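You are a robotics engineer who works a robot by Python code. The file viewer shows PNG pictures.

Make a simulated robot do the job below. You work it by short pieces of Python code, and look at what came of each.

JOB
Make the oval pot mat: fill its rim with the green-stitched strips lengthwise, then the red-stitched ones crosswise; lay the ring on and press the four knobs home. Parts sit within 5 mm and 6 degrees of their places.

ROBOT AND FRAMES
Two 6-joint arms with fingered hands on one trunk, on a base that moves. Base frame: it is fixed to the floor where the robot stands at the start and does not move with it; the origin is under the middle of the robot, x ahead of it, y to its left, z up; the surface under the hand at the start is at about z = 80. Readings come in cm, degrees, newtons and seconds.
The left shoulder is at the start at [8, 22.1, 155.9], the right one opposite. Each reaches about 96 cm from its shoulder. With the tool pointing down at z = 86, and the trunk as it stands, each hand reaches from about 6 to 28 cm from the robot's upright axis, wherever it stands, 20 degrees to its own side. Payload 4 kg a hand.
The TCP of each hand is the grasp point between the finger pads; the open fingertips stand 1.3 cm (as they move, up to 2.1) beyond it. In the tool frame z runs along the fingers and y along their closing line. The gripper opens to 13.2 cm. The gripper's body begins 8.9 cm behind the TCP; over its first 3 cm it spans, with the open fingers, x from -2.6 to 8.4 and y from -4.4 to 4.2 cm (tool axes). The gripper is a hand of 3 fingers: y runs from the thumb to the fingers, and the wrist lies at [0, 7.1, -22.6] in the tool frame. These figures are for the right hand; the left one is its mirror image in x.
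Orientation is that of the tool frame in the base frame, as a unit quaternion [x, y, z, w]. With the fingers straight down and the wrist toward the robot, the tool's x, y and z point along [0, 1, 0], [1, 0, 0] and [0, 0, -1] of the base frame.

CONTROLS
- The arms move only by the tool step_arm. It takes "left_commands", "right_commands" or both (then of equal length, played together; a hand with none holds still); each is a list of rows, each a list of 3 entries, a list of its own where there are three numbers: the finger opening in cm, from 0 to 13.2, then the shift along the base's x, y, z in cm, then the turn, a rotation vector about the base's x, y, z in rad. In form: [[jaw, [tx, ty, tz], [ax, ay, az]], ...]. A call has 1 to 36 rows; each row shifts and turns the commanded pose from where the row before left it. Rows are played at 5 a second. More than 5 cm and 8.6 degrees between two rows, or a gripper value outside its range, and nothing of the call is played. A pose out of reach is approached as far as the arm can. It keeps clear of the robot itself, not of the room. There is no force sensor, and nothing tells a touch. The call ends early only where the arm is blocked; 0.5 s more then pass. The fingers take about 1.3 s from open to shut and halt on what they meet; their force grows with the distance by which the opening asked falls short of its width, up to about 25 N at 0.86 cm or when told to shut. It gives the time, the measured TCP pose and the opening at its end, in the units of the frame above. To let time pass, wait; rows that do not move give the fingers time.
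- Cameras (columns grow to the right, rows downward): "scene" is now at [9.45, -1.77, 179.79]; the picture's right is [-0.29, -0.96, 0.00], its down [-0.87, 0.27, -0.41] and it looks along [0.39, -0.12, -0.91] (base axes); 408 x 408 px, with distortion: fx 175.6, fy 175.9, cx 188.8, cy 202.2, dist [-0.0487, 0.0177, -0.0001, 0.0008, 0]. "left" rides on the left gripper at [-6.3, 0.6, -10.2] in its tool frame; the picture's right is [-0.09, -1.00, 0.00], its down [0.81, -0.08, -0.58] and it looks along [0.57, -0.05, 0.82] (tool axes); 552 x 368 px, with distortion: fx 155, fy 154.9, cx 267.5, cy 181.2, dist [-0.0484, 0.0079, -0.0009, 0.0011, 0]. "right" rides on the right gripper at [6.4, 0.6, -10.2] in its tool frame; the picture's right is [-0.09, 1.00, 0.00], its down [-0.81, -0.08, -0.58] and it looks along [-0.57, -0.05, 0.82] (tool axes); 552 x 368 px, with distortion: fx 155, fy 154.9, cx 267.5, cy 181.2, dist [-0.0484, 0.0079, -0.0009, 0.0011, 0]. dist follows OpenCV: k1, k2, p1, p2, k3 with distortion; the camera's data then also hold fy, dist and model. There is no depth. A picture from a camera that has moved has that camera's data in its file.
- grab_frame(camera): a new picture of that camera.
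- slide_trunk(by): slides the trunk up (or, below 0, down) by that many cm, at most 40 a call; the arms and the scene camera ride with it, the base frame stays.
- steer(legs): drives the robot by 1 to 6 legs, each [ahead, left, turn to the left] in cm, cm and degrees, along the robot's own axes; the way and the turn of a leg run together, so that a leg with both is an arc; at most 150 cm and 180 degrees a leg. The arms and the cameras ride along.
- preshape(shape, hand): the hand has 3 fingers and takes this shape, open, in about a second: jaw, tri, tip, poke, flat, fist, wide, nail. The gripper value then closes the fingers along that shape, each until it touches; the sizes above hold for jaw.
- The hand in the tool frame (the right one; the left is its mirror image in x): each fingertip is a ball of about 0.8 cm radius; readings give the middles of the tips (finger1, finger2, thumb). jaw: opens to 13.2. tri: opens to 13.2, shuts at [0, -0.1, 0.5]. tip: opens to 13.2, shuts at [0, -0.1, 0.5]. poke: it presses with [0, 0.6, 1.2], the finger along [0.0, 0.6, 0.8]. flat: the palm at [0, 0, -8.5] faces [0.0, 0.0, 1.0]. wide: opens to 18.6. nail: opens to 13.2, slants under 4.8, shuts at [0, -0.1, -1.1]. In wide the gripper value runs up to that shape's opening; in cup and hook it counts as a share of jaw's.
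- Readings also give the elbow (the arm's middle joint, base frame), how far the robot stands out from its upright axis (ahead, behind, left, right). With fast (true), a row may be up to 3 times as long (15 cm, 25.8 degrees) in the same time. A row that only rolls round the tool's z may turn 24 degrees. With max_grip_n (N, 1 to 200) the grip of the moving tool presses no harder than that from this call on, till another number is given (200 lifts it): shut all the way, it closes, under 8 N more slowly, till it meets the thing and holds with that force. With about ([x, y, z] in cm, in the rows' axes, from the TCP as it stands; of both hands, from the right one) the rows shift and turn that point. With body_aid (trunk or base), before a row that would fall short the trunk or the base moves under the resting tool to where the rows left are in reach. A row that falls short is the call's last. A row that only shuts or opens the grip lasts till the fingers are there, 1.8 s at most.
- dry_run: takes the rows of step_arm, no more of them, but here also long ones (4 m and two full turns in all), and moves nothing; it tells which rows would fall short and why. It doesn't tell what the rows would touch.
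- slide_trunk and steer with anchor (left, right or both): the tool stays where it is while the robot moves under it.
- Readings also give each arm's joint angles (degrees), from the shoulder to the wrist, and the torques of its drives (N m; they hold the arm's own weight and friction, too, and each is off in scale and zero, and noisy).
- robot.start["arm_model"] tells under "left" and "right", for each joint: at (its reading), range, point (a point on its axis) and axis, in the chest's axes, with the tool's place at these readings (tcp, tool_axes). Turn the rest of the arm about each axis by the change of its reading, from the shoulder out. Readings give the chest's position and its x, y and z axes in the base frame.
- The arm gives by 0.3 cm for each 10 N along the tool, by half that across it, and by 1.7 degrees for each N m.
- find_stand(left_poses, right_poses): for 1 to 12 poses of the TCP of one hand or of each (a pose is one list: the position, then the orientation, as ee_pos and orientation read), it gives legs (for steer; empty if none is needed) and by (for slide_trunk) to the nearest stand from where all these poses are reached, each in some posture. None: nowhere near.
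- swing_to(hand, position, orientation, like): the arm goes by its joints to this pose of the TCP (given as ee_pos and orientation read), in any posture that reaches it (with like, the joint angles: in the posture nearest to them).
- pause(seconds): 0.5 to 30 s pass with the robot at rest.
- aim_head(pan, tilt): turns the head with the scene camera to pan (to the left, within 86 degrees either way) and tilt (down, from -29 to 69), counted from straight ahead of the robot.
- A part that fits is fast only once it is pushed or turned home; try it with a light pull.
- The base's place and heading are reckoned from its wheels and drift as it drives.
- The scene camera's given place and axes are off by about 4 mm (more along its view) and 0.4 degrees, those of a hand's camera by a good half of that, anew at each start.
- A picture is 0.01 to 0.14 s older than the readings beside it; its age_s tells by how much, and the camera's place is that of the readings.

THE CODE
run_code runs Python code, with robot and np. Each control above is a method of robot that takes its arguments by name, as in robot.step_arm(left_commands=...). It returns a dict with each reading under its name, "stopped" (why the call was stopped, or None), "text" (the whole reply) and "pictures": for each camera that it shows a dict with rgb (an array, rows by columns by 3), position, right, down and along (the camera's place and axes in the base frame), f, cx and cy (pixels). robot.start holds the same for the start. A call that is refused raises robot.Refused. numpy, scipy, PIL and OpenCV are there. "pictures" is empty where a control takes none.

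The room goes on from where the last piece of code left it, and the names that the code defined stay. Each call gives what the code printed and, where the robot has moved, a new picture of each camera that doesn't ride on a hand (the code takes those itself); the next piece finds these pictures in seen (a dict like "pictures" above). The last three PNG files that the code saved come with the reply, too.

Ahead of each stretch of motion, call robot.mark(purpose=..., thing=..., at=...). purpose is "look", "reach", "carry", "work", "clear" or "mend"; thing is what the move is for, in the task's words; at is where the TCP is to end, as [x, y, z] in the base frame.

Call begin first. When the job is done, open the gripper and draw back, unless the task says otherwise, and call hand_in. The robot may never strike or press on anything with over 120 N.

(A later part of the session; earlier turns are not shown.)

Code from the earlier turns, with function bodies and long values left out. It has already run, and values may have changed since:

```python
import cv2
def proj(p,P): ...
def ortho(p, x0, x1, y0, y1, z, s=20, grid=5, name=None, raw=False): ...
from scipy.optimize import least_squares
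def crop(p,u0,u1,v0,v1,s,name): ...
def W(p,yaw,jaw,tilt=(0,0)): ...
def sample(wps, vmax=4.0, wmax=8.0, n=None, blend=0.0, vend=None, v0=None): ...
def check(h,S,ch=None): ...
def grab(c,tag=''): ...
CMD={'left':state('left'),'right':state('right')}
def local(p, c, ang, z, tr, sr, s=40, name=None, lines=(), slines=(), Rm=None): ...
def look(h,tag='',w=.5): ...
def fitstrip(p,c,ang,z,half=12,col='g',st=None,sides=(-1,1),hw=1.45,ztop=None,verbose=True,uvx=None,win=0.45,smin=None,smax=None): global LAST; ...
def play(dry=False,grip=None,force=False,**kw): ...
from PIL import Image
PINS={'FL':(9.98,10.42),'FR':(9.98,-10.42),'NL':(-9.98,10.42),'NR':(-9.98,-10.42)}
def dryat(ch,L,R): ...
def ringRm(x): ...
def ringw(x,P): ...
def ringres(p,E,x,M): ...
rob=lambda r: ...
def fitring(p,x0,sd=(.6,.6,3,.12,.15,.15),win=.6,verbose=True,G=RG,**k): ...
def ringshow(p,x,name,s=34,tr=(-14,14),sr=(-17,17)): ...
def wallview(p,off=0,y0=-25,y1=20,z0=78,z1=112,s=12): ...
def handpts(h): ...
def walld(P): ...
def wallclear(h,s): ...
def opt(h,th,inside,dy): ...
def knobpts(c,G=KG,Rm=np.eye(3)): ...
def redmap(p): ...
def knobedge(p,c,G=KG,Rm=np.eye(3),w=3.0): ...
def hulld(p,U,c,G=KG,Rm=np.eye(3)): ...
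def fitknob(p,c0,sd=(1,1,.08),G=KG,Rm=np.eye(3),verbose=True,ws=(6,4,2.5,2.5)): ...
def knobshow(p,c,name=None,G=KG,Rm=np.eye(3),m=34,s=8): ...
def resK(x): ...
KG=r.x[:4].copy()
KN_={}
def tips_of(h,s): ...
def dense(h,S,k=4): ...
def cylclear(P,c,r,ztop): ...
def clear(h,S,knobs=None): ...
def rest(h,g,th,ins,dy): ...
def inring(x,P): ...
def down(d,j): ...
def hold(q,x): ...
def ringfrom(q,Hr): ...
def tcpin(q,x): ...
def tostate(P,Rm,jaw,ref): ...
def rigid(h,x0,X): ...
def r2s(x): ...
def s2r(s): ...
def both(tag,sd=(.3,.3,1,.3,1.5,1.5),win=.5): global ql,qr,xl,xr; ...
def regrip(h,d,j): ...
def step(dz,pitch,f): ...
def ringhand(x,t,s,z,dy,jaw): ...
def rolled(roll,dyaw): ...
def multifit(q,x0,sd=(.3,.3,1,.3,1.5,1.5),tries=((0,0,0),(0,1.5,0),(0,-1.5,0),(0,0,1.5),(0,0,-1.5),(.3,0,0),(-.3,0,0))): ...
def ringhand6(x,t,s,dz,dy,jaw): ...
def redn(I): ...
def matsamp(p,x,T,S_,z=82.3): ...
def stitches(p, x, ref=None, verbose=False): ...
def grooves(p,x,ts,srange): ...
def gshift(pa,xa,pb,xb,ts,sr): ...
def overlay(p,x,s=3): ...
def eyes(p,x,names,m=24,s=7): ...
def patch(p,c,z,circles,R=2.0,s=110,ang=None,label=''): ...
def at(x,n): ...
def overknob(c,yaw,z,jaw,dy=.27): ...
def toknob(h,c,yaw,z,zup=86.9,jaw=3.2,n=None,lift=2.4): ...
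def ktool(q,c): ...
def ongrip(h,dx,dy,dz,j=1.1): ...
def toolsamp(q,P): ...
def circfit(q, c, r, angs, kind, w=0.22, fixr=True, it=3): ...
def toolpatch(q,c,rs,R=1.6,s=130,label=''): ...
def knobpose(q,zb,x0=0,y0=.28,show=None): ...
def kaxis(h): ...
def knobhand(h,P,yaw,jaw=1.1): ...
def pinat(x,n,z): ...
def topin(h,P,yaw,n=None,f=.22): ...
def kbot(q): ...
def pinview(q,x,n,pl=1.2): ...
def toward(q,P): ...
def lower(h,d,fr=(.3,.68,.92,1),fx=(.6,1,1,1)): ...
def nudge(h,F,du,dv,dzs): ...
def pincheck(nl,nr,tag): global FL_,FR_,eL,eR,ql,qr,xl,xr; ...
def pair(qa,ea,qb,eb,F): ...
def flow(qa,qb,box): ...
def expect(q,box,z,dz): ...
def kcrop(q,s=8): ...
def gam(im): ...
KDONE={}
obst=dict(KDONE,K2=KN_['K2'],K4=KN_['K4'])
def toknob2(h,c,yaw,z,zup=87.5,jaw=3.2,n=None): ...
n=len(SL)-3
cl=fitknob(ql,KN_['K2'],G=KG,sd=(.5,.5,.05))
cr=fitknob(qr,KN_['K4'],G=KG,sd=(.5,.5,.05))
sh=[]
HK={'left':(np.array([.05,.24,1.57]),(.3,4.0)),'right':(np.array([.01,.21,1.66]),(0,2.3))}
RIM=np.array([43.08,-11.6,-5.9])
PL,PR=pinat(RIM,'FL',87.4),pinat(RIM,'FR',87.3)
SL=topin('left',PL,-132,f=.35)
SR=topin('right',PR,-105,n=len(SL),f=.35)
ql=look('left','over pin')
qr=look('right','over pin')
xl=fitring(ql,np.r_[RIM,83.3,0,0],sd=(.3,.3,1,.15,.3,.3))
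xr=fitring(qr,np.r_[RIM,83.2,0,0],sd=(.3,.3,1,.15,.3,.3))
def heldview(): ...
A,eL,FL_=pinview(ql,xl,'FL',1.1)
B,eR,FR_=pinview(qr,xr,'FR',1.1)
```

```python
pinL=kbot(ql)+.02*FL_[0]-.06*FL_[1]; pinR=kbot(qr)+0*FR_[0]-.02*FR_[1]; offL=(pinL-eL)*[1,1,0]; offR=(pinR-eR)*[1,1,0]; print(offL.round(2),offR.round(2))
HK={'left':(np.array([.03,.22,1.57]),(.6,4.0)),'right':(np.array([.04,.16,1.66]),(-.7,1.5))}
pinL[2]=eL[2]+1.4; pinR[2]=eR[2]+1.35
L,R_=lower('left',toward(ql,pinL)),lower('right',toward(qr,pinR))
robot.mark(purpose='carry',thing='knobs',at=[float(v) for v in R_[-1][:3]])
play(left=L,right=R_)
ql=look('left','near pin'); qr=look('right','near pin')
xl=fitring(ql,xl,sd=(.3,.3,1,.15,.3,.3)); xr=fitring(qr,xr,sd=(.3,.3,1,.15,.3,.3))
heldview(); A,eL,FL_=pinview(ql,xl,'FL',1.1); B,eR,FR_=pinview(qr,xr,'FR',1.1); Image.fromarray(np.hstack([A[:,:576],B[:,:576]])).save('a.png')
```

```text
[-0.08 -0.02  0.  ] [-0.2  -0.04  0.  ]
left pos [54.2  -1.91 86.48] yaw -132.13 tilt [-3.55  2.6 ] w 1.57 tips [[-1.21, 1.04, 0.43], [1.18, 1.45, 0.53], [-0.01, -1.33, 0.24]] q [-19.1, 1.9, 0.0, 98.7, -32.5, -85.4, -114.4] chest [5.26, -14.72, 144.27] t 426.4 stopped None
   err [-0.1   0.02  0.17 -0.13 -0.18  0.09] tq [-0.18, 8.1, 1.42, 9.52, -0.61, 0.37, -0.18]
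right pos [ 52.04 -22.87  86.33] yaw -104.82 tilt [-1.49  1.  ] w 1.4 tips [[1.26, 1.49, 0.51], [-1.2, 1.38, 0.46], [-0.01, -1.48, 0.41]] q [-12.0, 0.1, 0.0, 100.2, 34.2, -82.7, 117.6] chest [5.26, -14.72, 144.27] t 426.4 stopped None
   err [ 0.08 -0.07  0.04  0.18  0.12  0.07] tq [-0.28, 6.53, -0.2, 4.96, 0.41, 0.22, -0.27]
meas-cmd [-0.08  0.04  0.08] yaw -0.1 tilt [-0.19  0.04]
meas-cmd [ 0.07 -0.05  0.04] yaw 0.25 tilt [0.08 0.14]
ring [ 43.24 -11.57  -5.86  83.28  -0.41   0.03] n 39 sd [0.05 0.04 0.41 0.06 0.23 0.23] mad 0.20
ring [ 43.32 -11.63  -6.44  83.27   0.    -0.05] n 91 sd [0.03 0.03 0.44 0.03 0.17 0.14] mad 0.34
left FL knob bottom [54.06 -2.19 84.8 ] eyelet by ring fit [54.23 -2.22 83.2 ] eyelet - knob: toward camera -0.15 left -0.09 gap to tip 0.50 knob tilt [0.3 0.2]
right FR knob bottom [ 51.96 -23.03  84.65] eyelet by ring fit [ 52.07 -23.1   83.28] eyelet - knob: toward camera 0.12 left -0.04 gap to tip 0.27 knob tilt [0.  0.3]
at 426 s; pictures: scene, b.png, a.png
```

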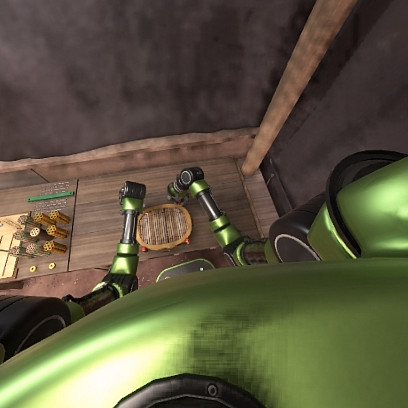

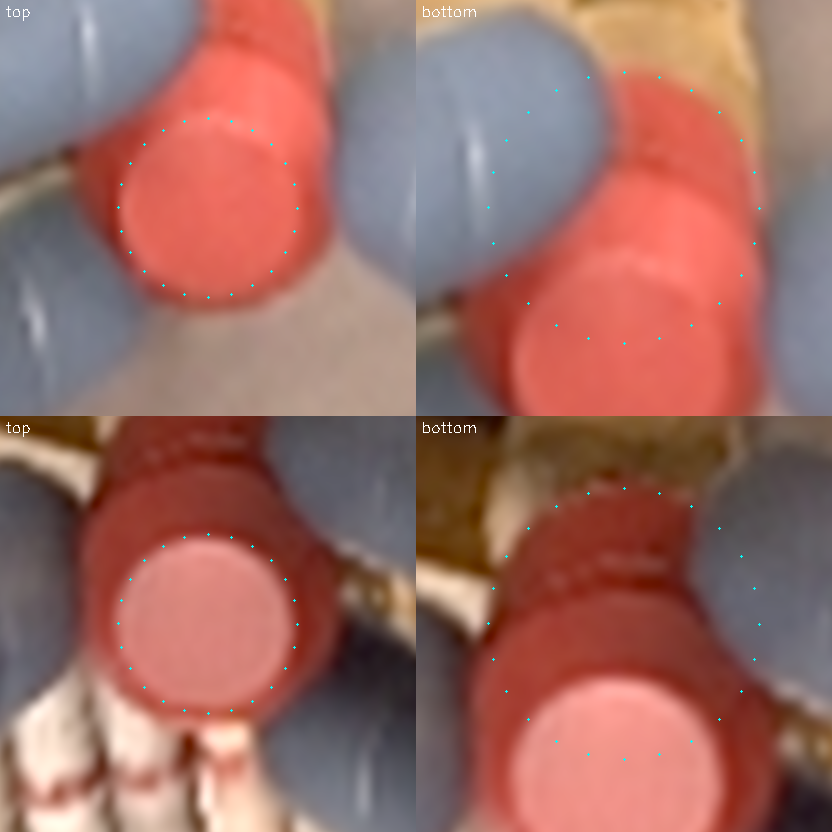

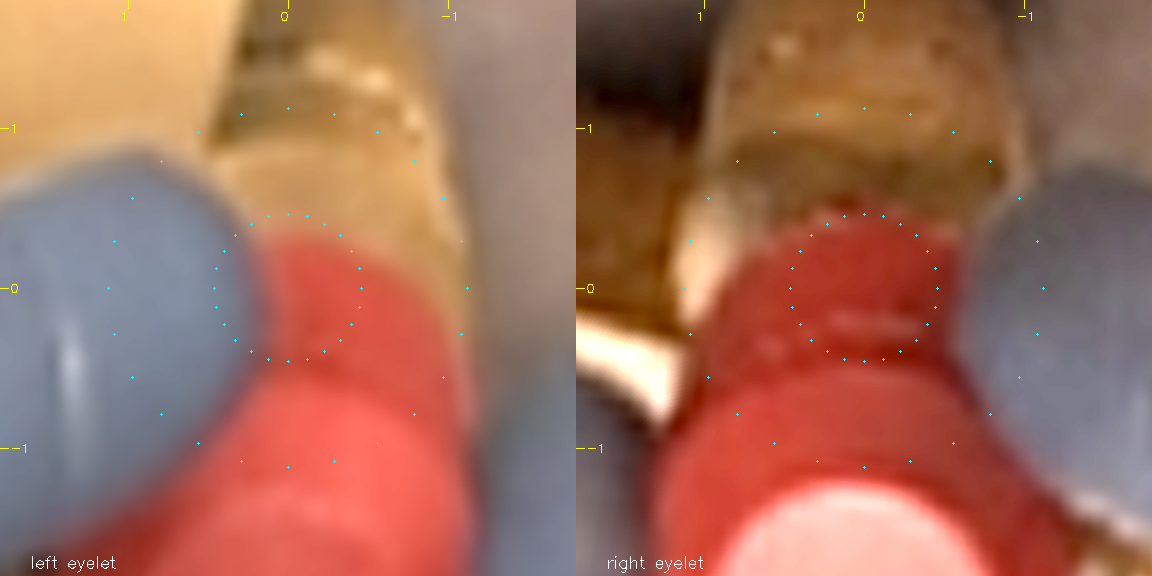

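```python
play(left=nudge('left',FL_,-.10,-.01,[-.15,-.38,-.62,-.83]),right=nudge('right',FR_,0,.03,[-.1,-.28,-.5,-.68]))
pincheck('FL','FR','on pin')
```

```text
left pos [54.32 -1.83 85.59] yaw -132.13 tilt [-3.55  2.6 ] w 1.57 tips [[-1.21, 1.04, 0.43], [1.18, 1.45, 0.53], [-0.01, -1.33, 0.24]] q [-19.1, 2.1, 0.0, 97.1, -32.6, -84.2, -113.6] chest [5.25, -14.7, 144.27] t 427.7 stopped None
   err [-0.06  0.16  0.11 -0.13 -0.18  0.09] tq [0.04, 8.37, 0.64, 9.55, -0.57, 0.47, -0.01]
right pos [ 51.97 -22.77  85.58] yaw -104.82 tilt [-1.49  1.  ] w 1.44 tips [[1.26, 1.49, 0.51], [-1.25, 1.28, 0.48], [-0.01, -1.48, 0.41]] q [-11.9, 0.0, 0.0, 99.1, 34.3, -81.8, 116.9] chest [5.25, -14.7, 144.27] t 427.7 stopped None
   err [ 0.   -0.   -0.03  0.18  0.12  0.07] tq [-0.49, 6.52, 0.32, 5.3, 0.22, 0.27, -0.34]
meas-cmd [-0.12  0.08  0.1 ] yaw -0.08 tilt [-0.18  0.04]
meas-cmd [ 0.05 -0.02 -0.01] yaw 0.25 tilt [0.1  0.09]
ring [ 43.18 -11.55  -5.84  83.35  -0.54   0.09] n 37 sd [0.05 0.04 0.61 0.06 0.24 0.24] mad 0.12
ring [ 43.33 -11.58  -6.81  83.2    0.05  -0.06] n 89 sd [0.03 0.03 0.5  0.03 0.17 0.13] mad 0.29
left FL knob bottom [54.06 -2.19 84.04] eyelet by ring fit [54.16 -2.2  83.24] eyelet - knob: toward camera -0.08 left -0.06 gap to tip -0.30 knob tilt [0.3 0.2]
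right FR knob bottom [ 51.98 -23.    83.94] eyelet by ring fit [ 52.   -23.11  83.2 ] eyelet - knob: toward camera 0.04 left -0.10 gap to tip -0.35 knob tilt [-0.   0.2]
at 428 s; pictures: scene, a.png, b.png, c.png
```

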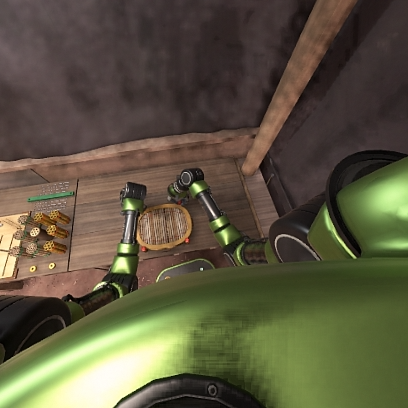

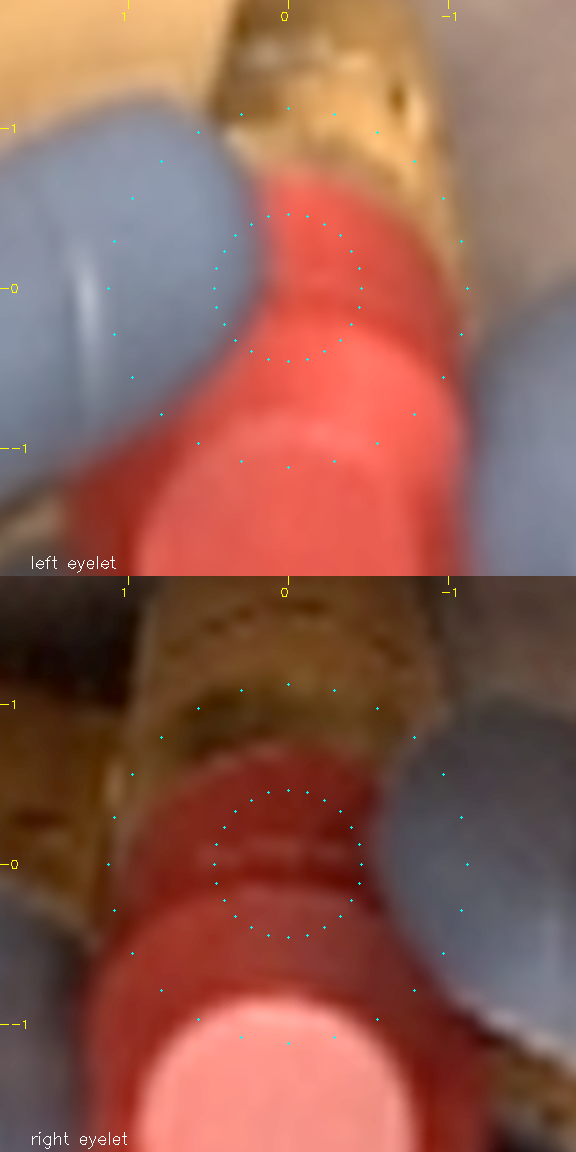

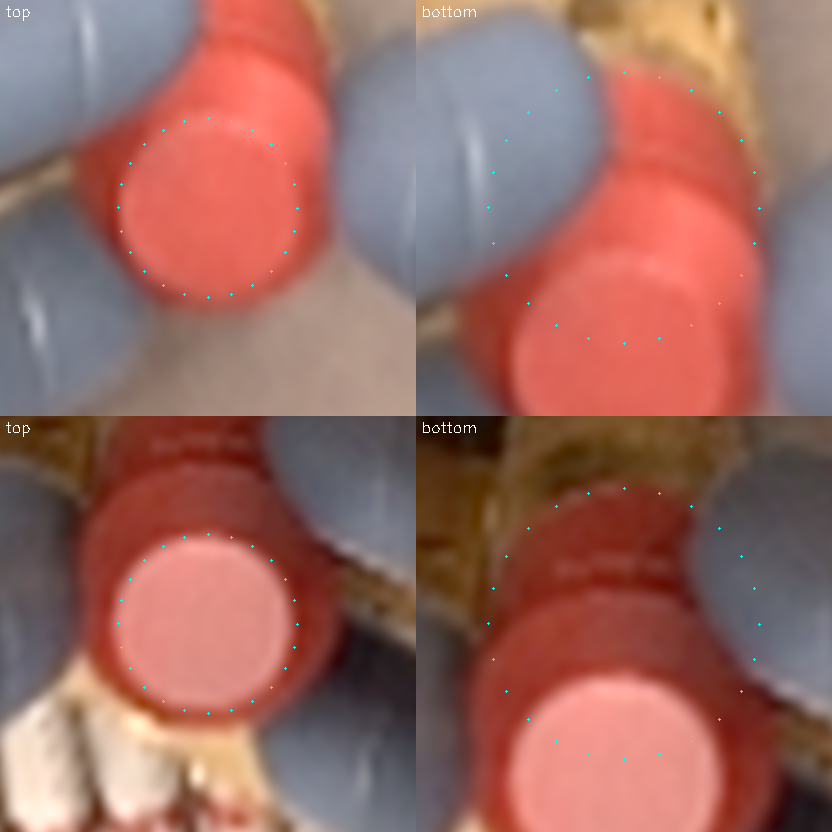

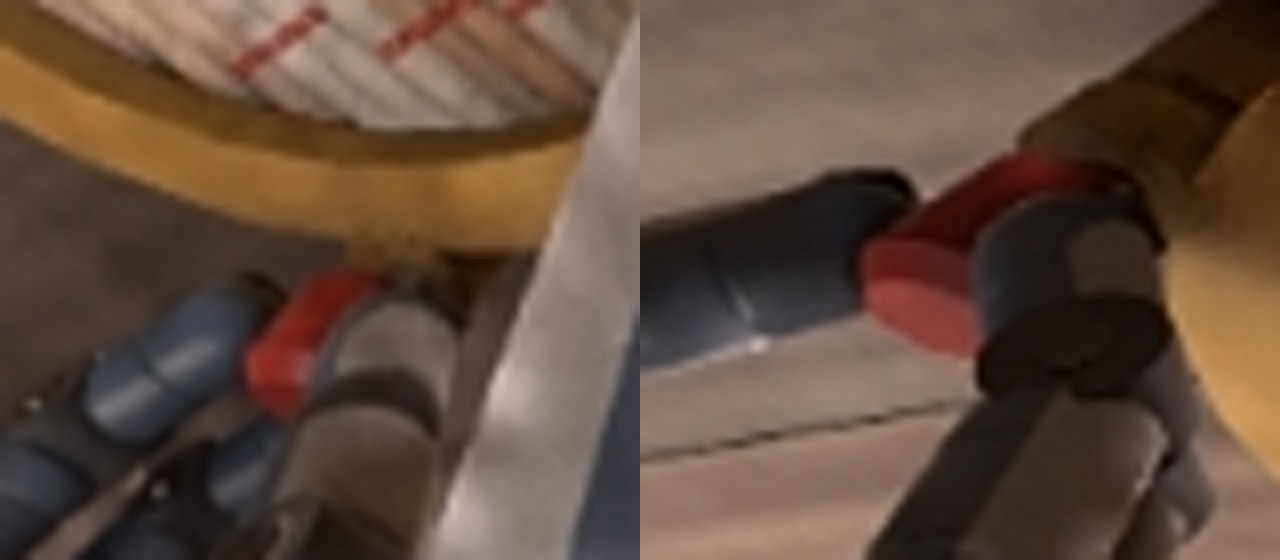

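```python
robot.mark(purpose='work',thing='knobs',at=[float(v) for v in CMD['right'][:3]-[0,0,1.5]])
play(left=nudge('left',FL_,-.03,-.02,[-.35,-.75,-1.1,-1.4,-1.55,-1.55]),right=nudge('right',FR_,0,-.01,[-.35,-.72,-1.05,-1.33,-1.48,-1.48]))
pincheck('FL','FR','pressed'); PRE=(ql,qr,xl.copy(),xr.copy(),eL.copy(),eR.copy())
```

```text
left pos [54.4  -1.91 84.51] yaw -132.09 tilt [-3.63  2.38] w 1.65 tips [[-1.14, 1.19, 0.38], [1.27, 1.43, 0.41], [0.02, -1.26, 0.22]] q [-19.1, 2.2, 0.0, 95.0, -32.6, -82.5, -112.5] chest [5.05, -14.81, 144.21] t 429.5 stopped None
   err [-0.01  0.08  0.58 -0.09 -0.26 -0.13] tq [0.23, 4.84, 0.82, 3.4, -0.17, 0.22, -0.04]
right pos [ 51.96 -22.71  84.67] yaw -104.82 tilt [-1.19  0.62] w 1.54 tips [[1.17, 1.54, 0.4], [-1.25, 1.28, 0.48], [0.04, -1.48, 0.33]] q [-11.9, 0.1, 0.0, 97.2, 34.7, -80.0, 115.8] chest [5.05, -14.81, 144.21] t 429.5 stopped None
   err [-0.01  0.07  0.54  0.18  0.42 -0.31] tq [-0.49, 2.57, 0.27, 1.44, -0.58, -0.13, -0.3]
meas-cmd [-0.08  0.01  0.55] yaw -0.06 tilt [-0.22 -0.19]
meas-cmd [0.01 0.07 0.55] yaw 0.27 tilt [ 0.36 -0.25]
ring [ 43.24 -11.58  -5.8   83.25  -0.52   0.12] n 37 sd [0.05 0.04 0.6  0.06 0.23 0.24] mad 0.17
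ring [ 43.28 -11.61  -6.92  83.26   0.14   0.06] n 89 sd [0.03 0.03 0.5  0.03 0.15 0.13] mad 0.28
left FL knob bottom [54.14 -2.27 82.94] eyelet by ring fit [54.23 -2.22 83.14] eyelet - knob: toward camera -0.03 left -0.09 gap to tip -1.30 knob tilt [0.1 0.2]
right FR knob bottom [ 51.96 -22.91  83.02] eyelet by ring fit [ 51.93 -23.15  83.22] eyelet - knob: toward camera 0.03 left -0.24 gap to tip -1.31 knob tilt [-0.4 -0. ]
at 430 s; pictures: scene, a.png, b.png, c.png
```

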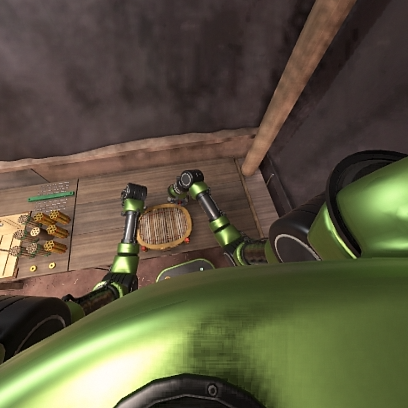

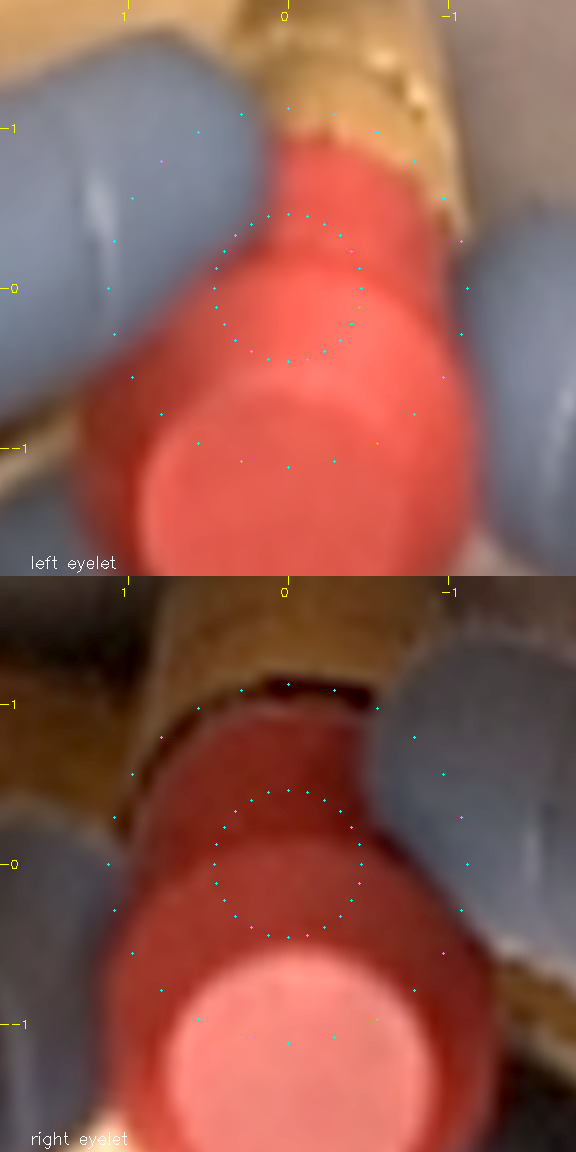

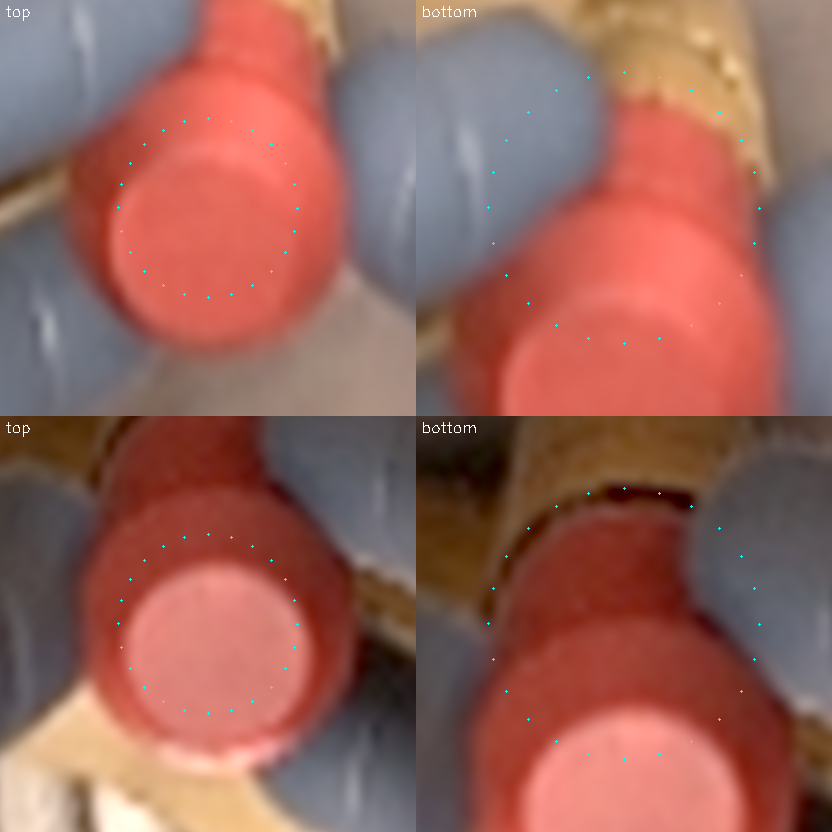

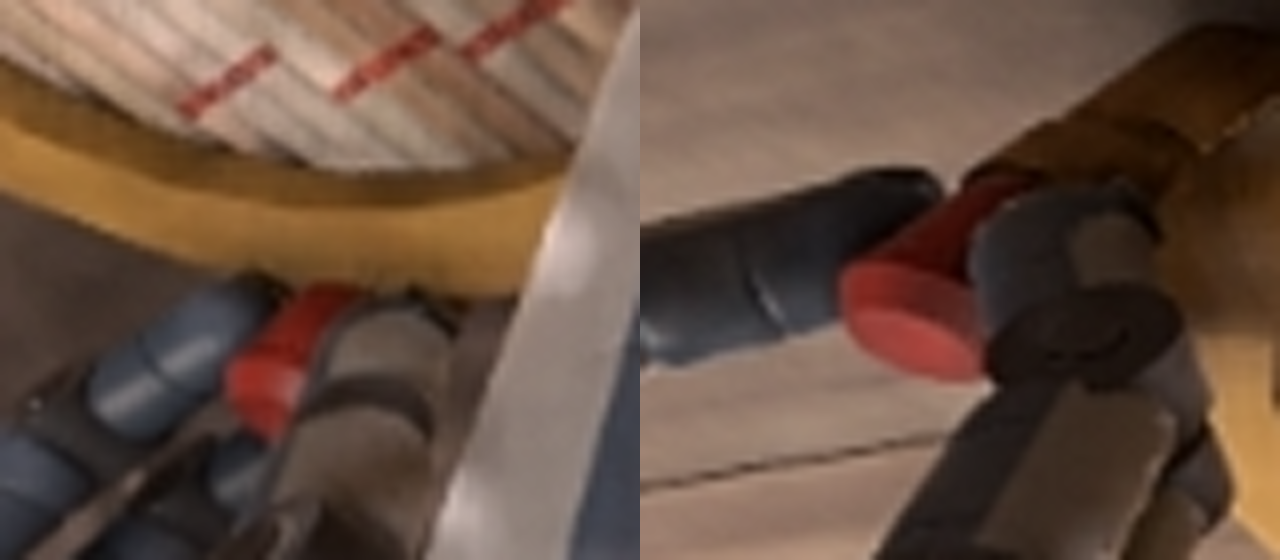

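```python
play(left=nudge('left',FL_,0,0,[.45,.9,1.3,1.6]),right=nudge('right',FR_,0,0,[.45,.9,1.3,1.6]))
ql=look('left','pulled',w=0); qr=look('right','pulled',w=0)
xl=fitring(ql,PRE[2]+[0,0,0,.3,0,-1.5],sd=(.3,.3,1,.3,1,1.5)); xr=fitring(qr,PRE[3]+[0,0,0,.3,0,-1.5],sd=(.3,.3,1,.3,1,1.5))
print('hands rose',(ql['meas']-PRE[0]['meas'])[2].round(2),(qr['meas']-PRE[1]['meas'])[2].round(2),'eyelets rose',(ringw(xl,np.array([*PINS['FL'],0.]))-PRE[4])[2].round(2),(ringw(xr,np.array([*PINS['FR'],0.]))-PRE[5])[2].round(2))
Image.fromarray(np.vstack([np.hstack([gam(kcrop(p_[i],8)) for p_ in (PRE,(ql,qr))]) for i in(0,1)])).save('a.png')
Image.fromarray(np.vstack([np.hstack([gam(crop(p_[i],*b,8,None)) for p_ in (PRE,(ql,qr))]) for i,b in((0,(100,170,195,255)),(1,(45,115,175,235)))])).save('b.png')
```

```text
left pos [54.34 -1.82 85.45] yaw -132.09 tilt [-3.44  2.55] w 1.51 tips [[-1.3, 1.24, 0.52], [1.17, 1.48, 0.35], [-0.04, -1.31, 0.27]] q [-19.2, 2.0, 0.0, 97.1, -32.6, -84.2, -113.5] chest [5.24, -14.81, 144.34] t 431.0 stopped None
   err [-0.07  0.17 -0.08 -0.09 -0.07  0.04] tq [0.45, 9.51, 0.58, 12.03, -0.93, 0.95, 0.07]
right pos [ 51.97 -22.76  85.65] yaw -104.70 tilt [-1.5   0.89] w 1.39 tips [[1.19, 1.52, 0.49], [-1.25, 1.28, 0.48], [0.04, -1.48, 0.33]] q [-12.1, 0.0, 0.0, 99.2, 34.2, -81.7, 117.1] chest [5.24, -14.81, 144.34] t 431.0 stopped None
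   err [ 0.    0.02 -0.08  0.3   0.11 -0.04] tq [-0.62, 8.0, 0.3, 6.7, 0.27, 0.66, -0.48]
meas-cmd [-0.12  0.07 -0.1 ] yaw -0.07 tilt [-0.12  0.02]
meas-cmd [ 0.04 -0.05 -0.11] yaw 0.31 tilt [0.07 0.04]
ring [ 43.26 -11.56  -5.66  83.59  -0.94  -2.14] n 42 sd [0.06 0.05 0.64 0.11 0.4  0.35] mad 0.13
ring [ 43.34 -11.71  -7.04  83.63   0.01  -2.26] n 86 sd [0.04 0.03 0.56 0.04 0.18 0.15] mad 0.28
hands rose 0.95 0.95 eyelets rose 0.71 0.75
at 431 s; pictures: scene, a.png, b.png
```

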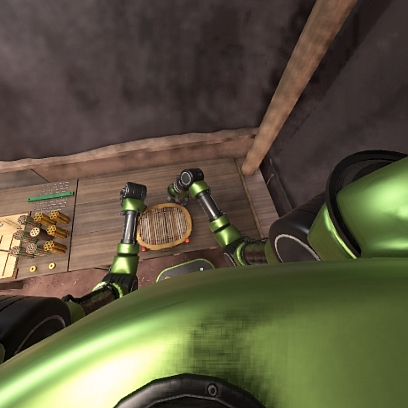

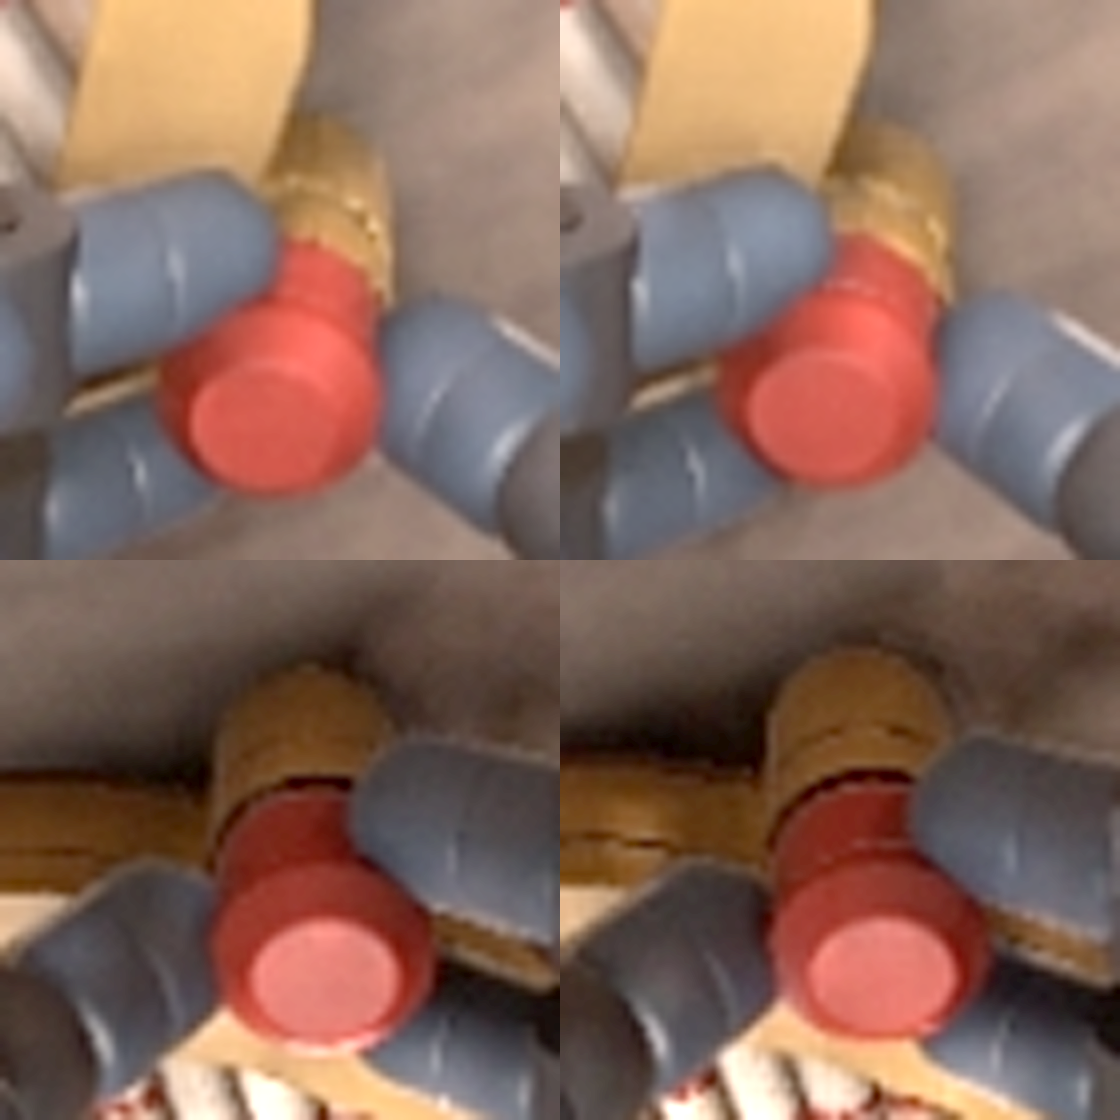

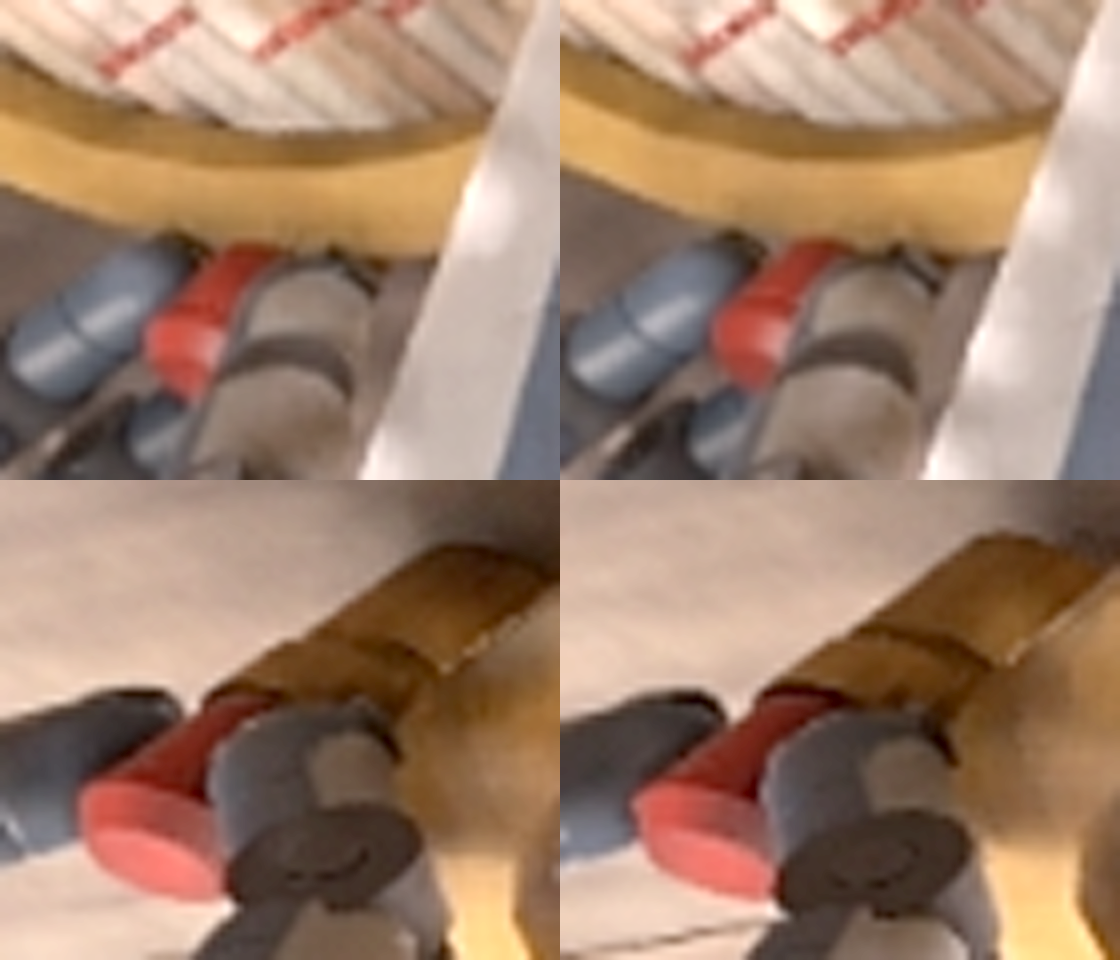

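```python
L=nudge('left',FL_,0,0,[-.35,-.7,-.92,-.92]); R_=nudge('right',FR_,0,0,[-.35,-.7,-.92,-.92]); L[-1,6]=R_[-1,6]=3.6
def away(a,g):
    r1=a.copy(); r1[2]+=.9; r2=a.copy(); r2[2]+=2.3; w=a.copy(); w[2]+=5
    S=np.vstack([r1,r2,sample([r2,w,g],vmax=3.4,blend=2.5,n=7)]); S[:,6]=np.r_[3.6,3.6,np.linspace(4.6,g[6],7)]; return S
L=np.vstack([L,away(L[-1],W([45,8,99],-132,10))]); R_=np.vstack([R_,away(R_[-1],W([48,-31,99],-105,10))])
assert check('left',L) and check('right',R_); print(min(wallclear('left',s) for s in L),min(wallclear('right',s) for s in R_))
robot.mark(purpose='clear',thing='pot mat',at=[48.,-31.,99.])
play(left=L,right=R_)
ql=look('left','final'); qr=look('right','final'); ps=grab('scene','final')
xl=fitring(ql,np.r_[43.2,-11.6,-5.9,83.3,0,0],sd=(.5,.5,1.5,.3,1,1)); xr=fitring(qr,np.r_[43.2,-11.6,-5.9,83.25,0,0],sd=(.5,.5,1.5,.3,1,1))
for q_,x_ in((ql,xl),(qr,xr)):
    for n in PINS:
        e=ringw(x_,np.array([*PINS[n],0.])); c=fitknob(q_,e,G=KG,sd=(.06,.06,.5),verbose=False)
        if c is not None: print(q_['cam'],n,'knob - eyelet',(c-e).round(2),len(LAST['U']))
Image.fromarray(np.vstack([cv2.resize(q_['rgb'],None,fx=2,fy=2,interpolation=cv2.INTER_CUBIC) for q_ in (ql,qr)])).save('a.png')
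ortho(ps,20,90,-60,45,81.5,s=12,name='b.png')
Image.fromarray(np.hstack([local(q_,x_,x_[2],82.8,(-14,14),(-17,17),s=22) for q_,x_ in((ql,xl),(qr,xr))])).save('c.png')
```

```text
left margin 15 elbow min 94 q5 -96..-83 q6 -134..-113 maxstep 7
right margin 9 elbow min 97 q5 -106..-80 q6 116..121 maxstep 5
19.247372794728484 15.44600735091329
left pos [44.93  8.1  99.07] yaw -132.09 tilt [-0.07  0.15] w 10.09 tips [[-1.23, 5.82, 0.61], [1.17, 5.86, 0.58], [-0.05, -5.93, 0.34]] q [-9.2, -11.5, 0.0, 133.4, -32.8, -96.3, -134.1] chest [5.19, -14.8, 144.35] t 435.1 stopped None
   err [-0.07  0.1   0.07 -0.09 -0.07  0.15] tq [-0.65, 4.05, 0.36, 9.06, -0.6, 0.32, -0.2]
right pos [ 47.95 -30.82  98.89] yaw -104.82 tilt [-0.23  0.03] w 10.18 tips [[1.17, 5.78, 0.55], [-1.19, 5.78, 0.53], [0.06, -5.95, 0.53]] q [1.3, -2.6, 0.0, 124.6, 40.6, -106.4, 120.7] chest [5.19, -14.8, 144.35] t 435.1 stopped None
   err [-0.05  0.18 -0.11  0.18 -0.23  0.03] tq [-1.17, 5.75, 0.39, 4.94, 0.26, 0.19, -0.13]
meas-cmd [-0.14  0.07  0.02] yaw -0.1 tilt [-0.09  0.02]
meas-cmd [ 0.03  0.17 -0.09] yaw 0.21 tilt [-0.2   0.16]
ring [ 43.15 -11.55  -6.12  83.42  -0.19  -0.23] n 103 sd [0.03 0.04 0.46 0.06 0.32 0.4 ] mad 0.30
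ring [ 43.47 -11.58  -6.23  83.28  -0.33   0.12] n 92 sd [0.03 0.05 0.57 0.08 0.37 0.36] mad 0.31
left FL knob - eyelet [ 0.01 -0.05 -0.  ] 48
left FR knob - eyelet [-0.05 -0.03  0.16] 44
left NL knob - eyelet [ 0.01 -0.02  0.2 ] 48
left NR knob - eyelet [ 0.01 -0.01  0.16] 48
right FL knob - eyelet [-0.15 -0.01  0.22] 44
right FR knob - eyelet [-0.15  0.01  0.71] 36
knob not seen
right NR knob - eyelet [-0.02 -0.01  0.11] 45
at 435 s; pictures: scene, a.png, b.png, c.png
```

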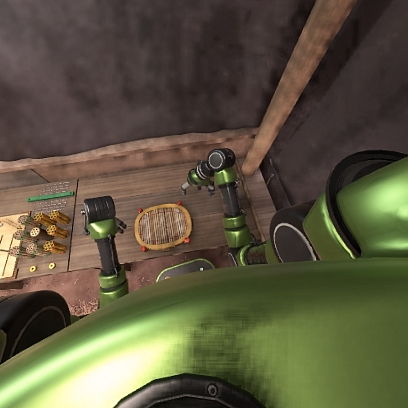

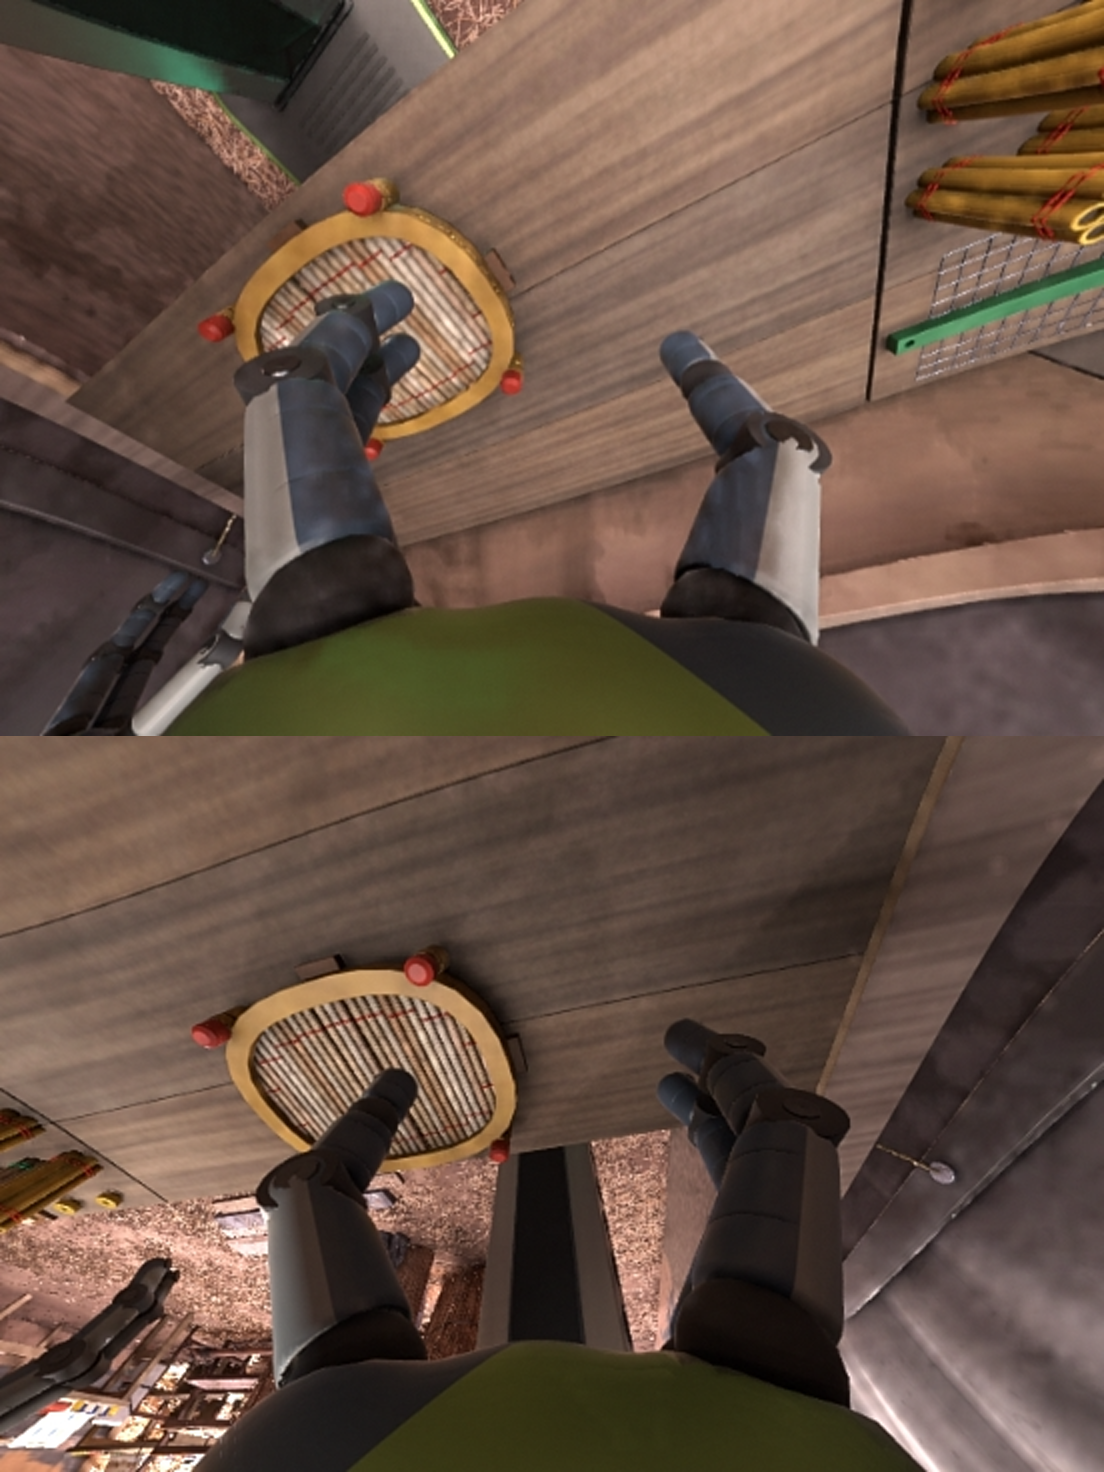

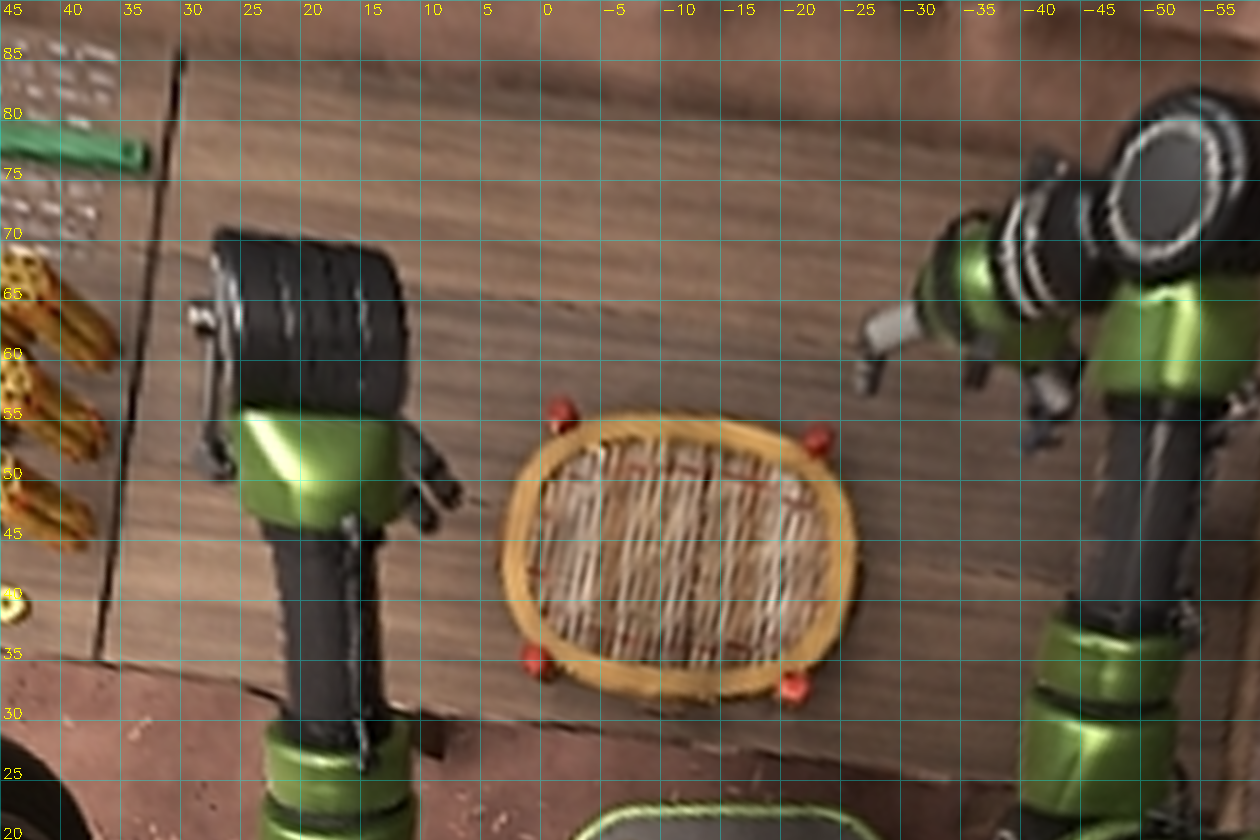

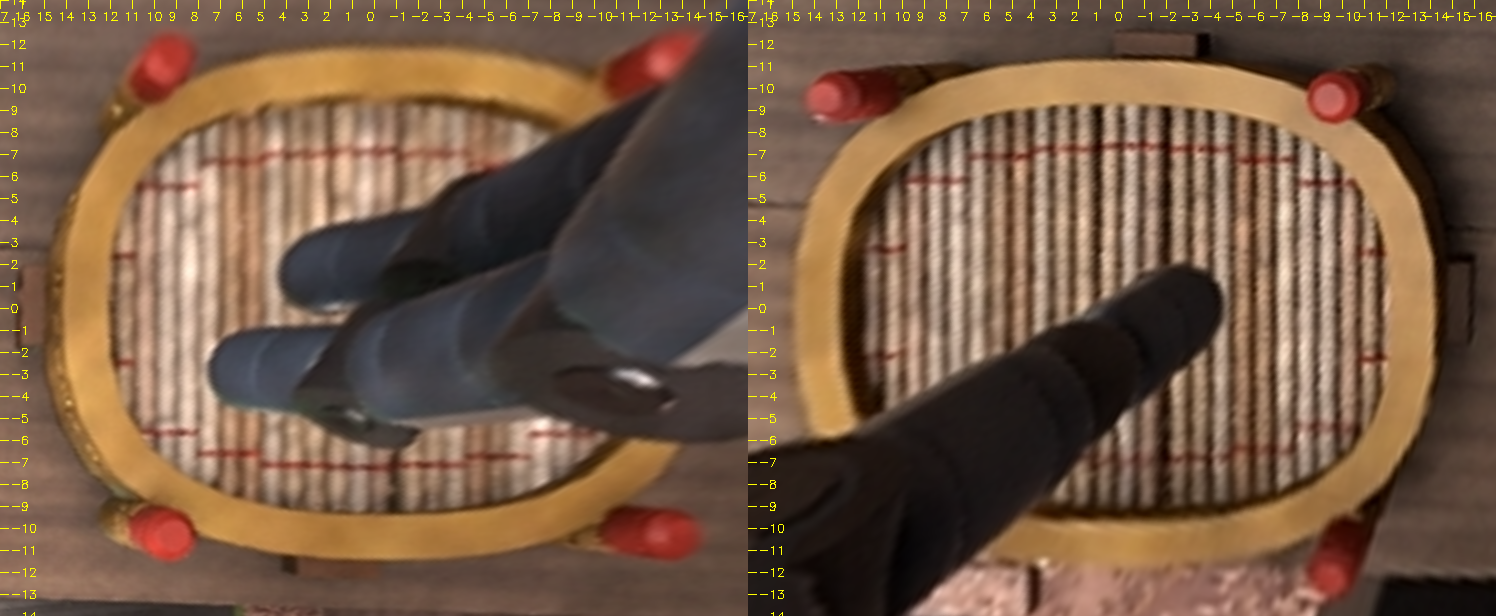

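```python
for n in PINS:
    obs=[]
    for q_,x_ in((ql,xl),(qr,xr)):
        e=ringw(x_,np.array([*PINS[n],0.])); c=fitknob(q_,e,G=KG,sd=(.4,.4,.05),verbose=False)
        if c is not None: obs.append((q_,LAST['U'].copy(),e))
    if len(obs)==2:
        r=least_squares(lambda d: np.concatenate([rob(hulld(q_,U,e+d-1,KG)/.4) for q_,U,e in obs]),[1,1,1.],diff_step=1e-3); print(n,'knob bottom - eyelet, both cameras',(r.x-1).round(2))
def kn(q,x,n,m=16,s=9):
    uv=proj(q,ringw(x,np.array([*PINS[n],.3]))); u0,v0=(uv-m).astype(int); im=gam(crop(q,u0,u0+2*m,v0,v0+2*m,s,None)).copy(); cv2.putText(im,q['cam']+' '+n,(4,16),0,.5,(0,255,255),1); return im
Image.fromarray(np.vstack([np.hstack([kn(q_,x_,n) for n in PINS]) for q_,x_ in((ql,xl),(qr,xr))])).save('a.png')
s0=dict(robot.start['pictures']['scene']); 
Image.fromarray(np.hstack([ortho(p_,25,95,25,85,81,s=9,grid=10) for p_ in (s0,ps)])).save('b.png')
```

```text
FL knob bottom - eyelet, both cameras [-0.15  0.06  0.18]
FR knob bottom - eyelet, both cameras [-0.17  0.17  0.34]
knob not seen
NR knob bottom - eyelet, both cameras [ 0.01 -0.03  0.15]
at 435 s; pictures: a.png, b.png
```

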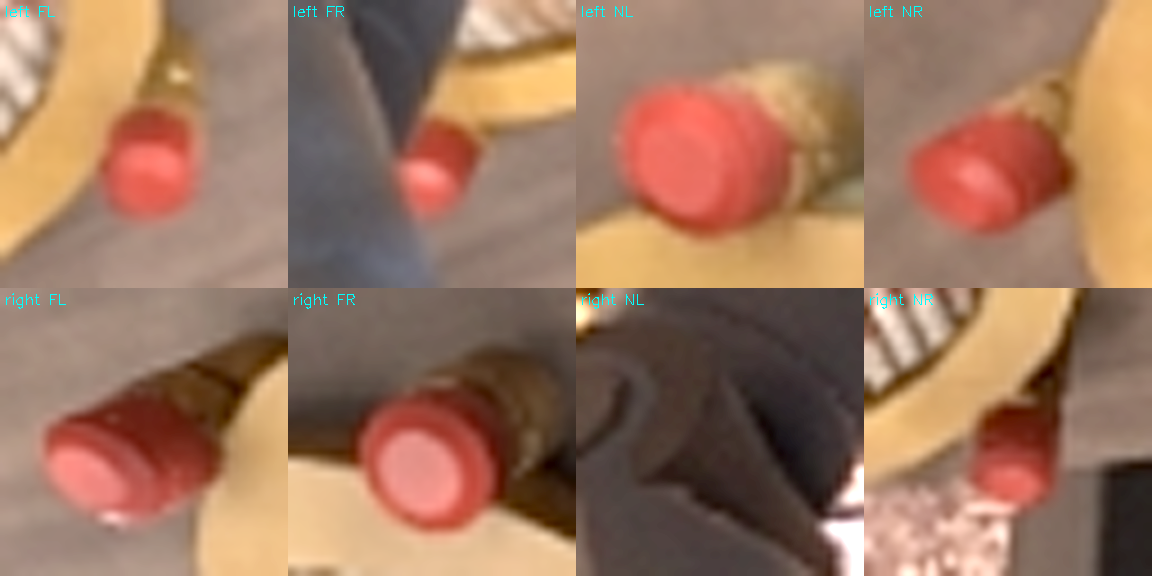

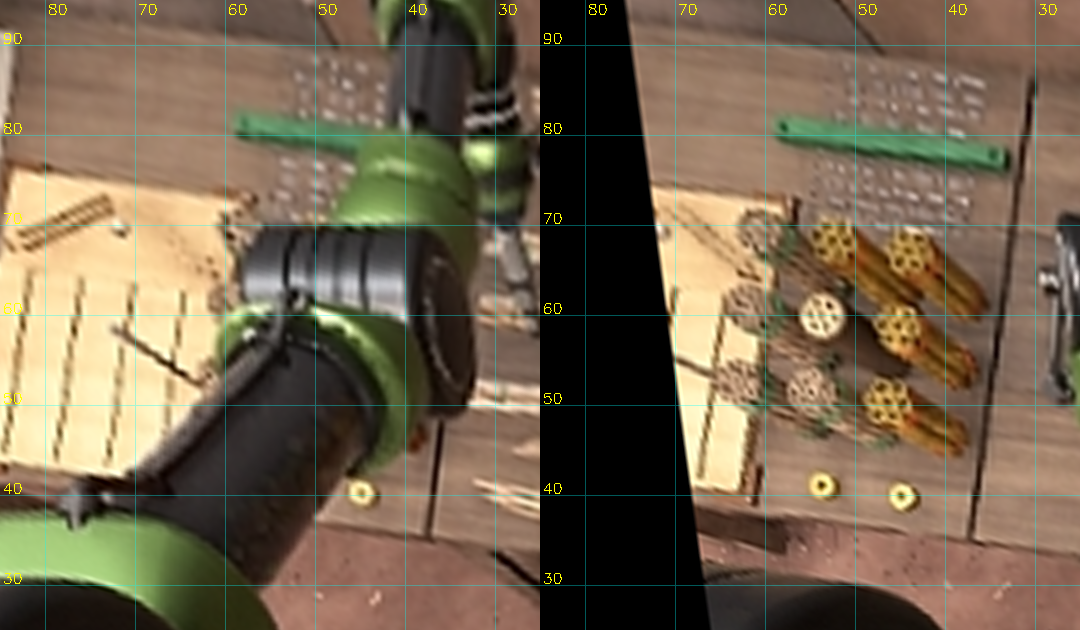

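Request:
hand_in()

```text
Handed in.
```

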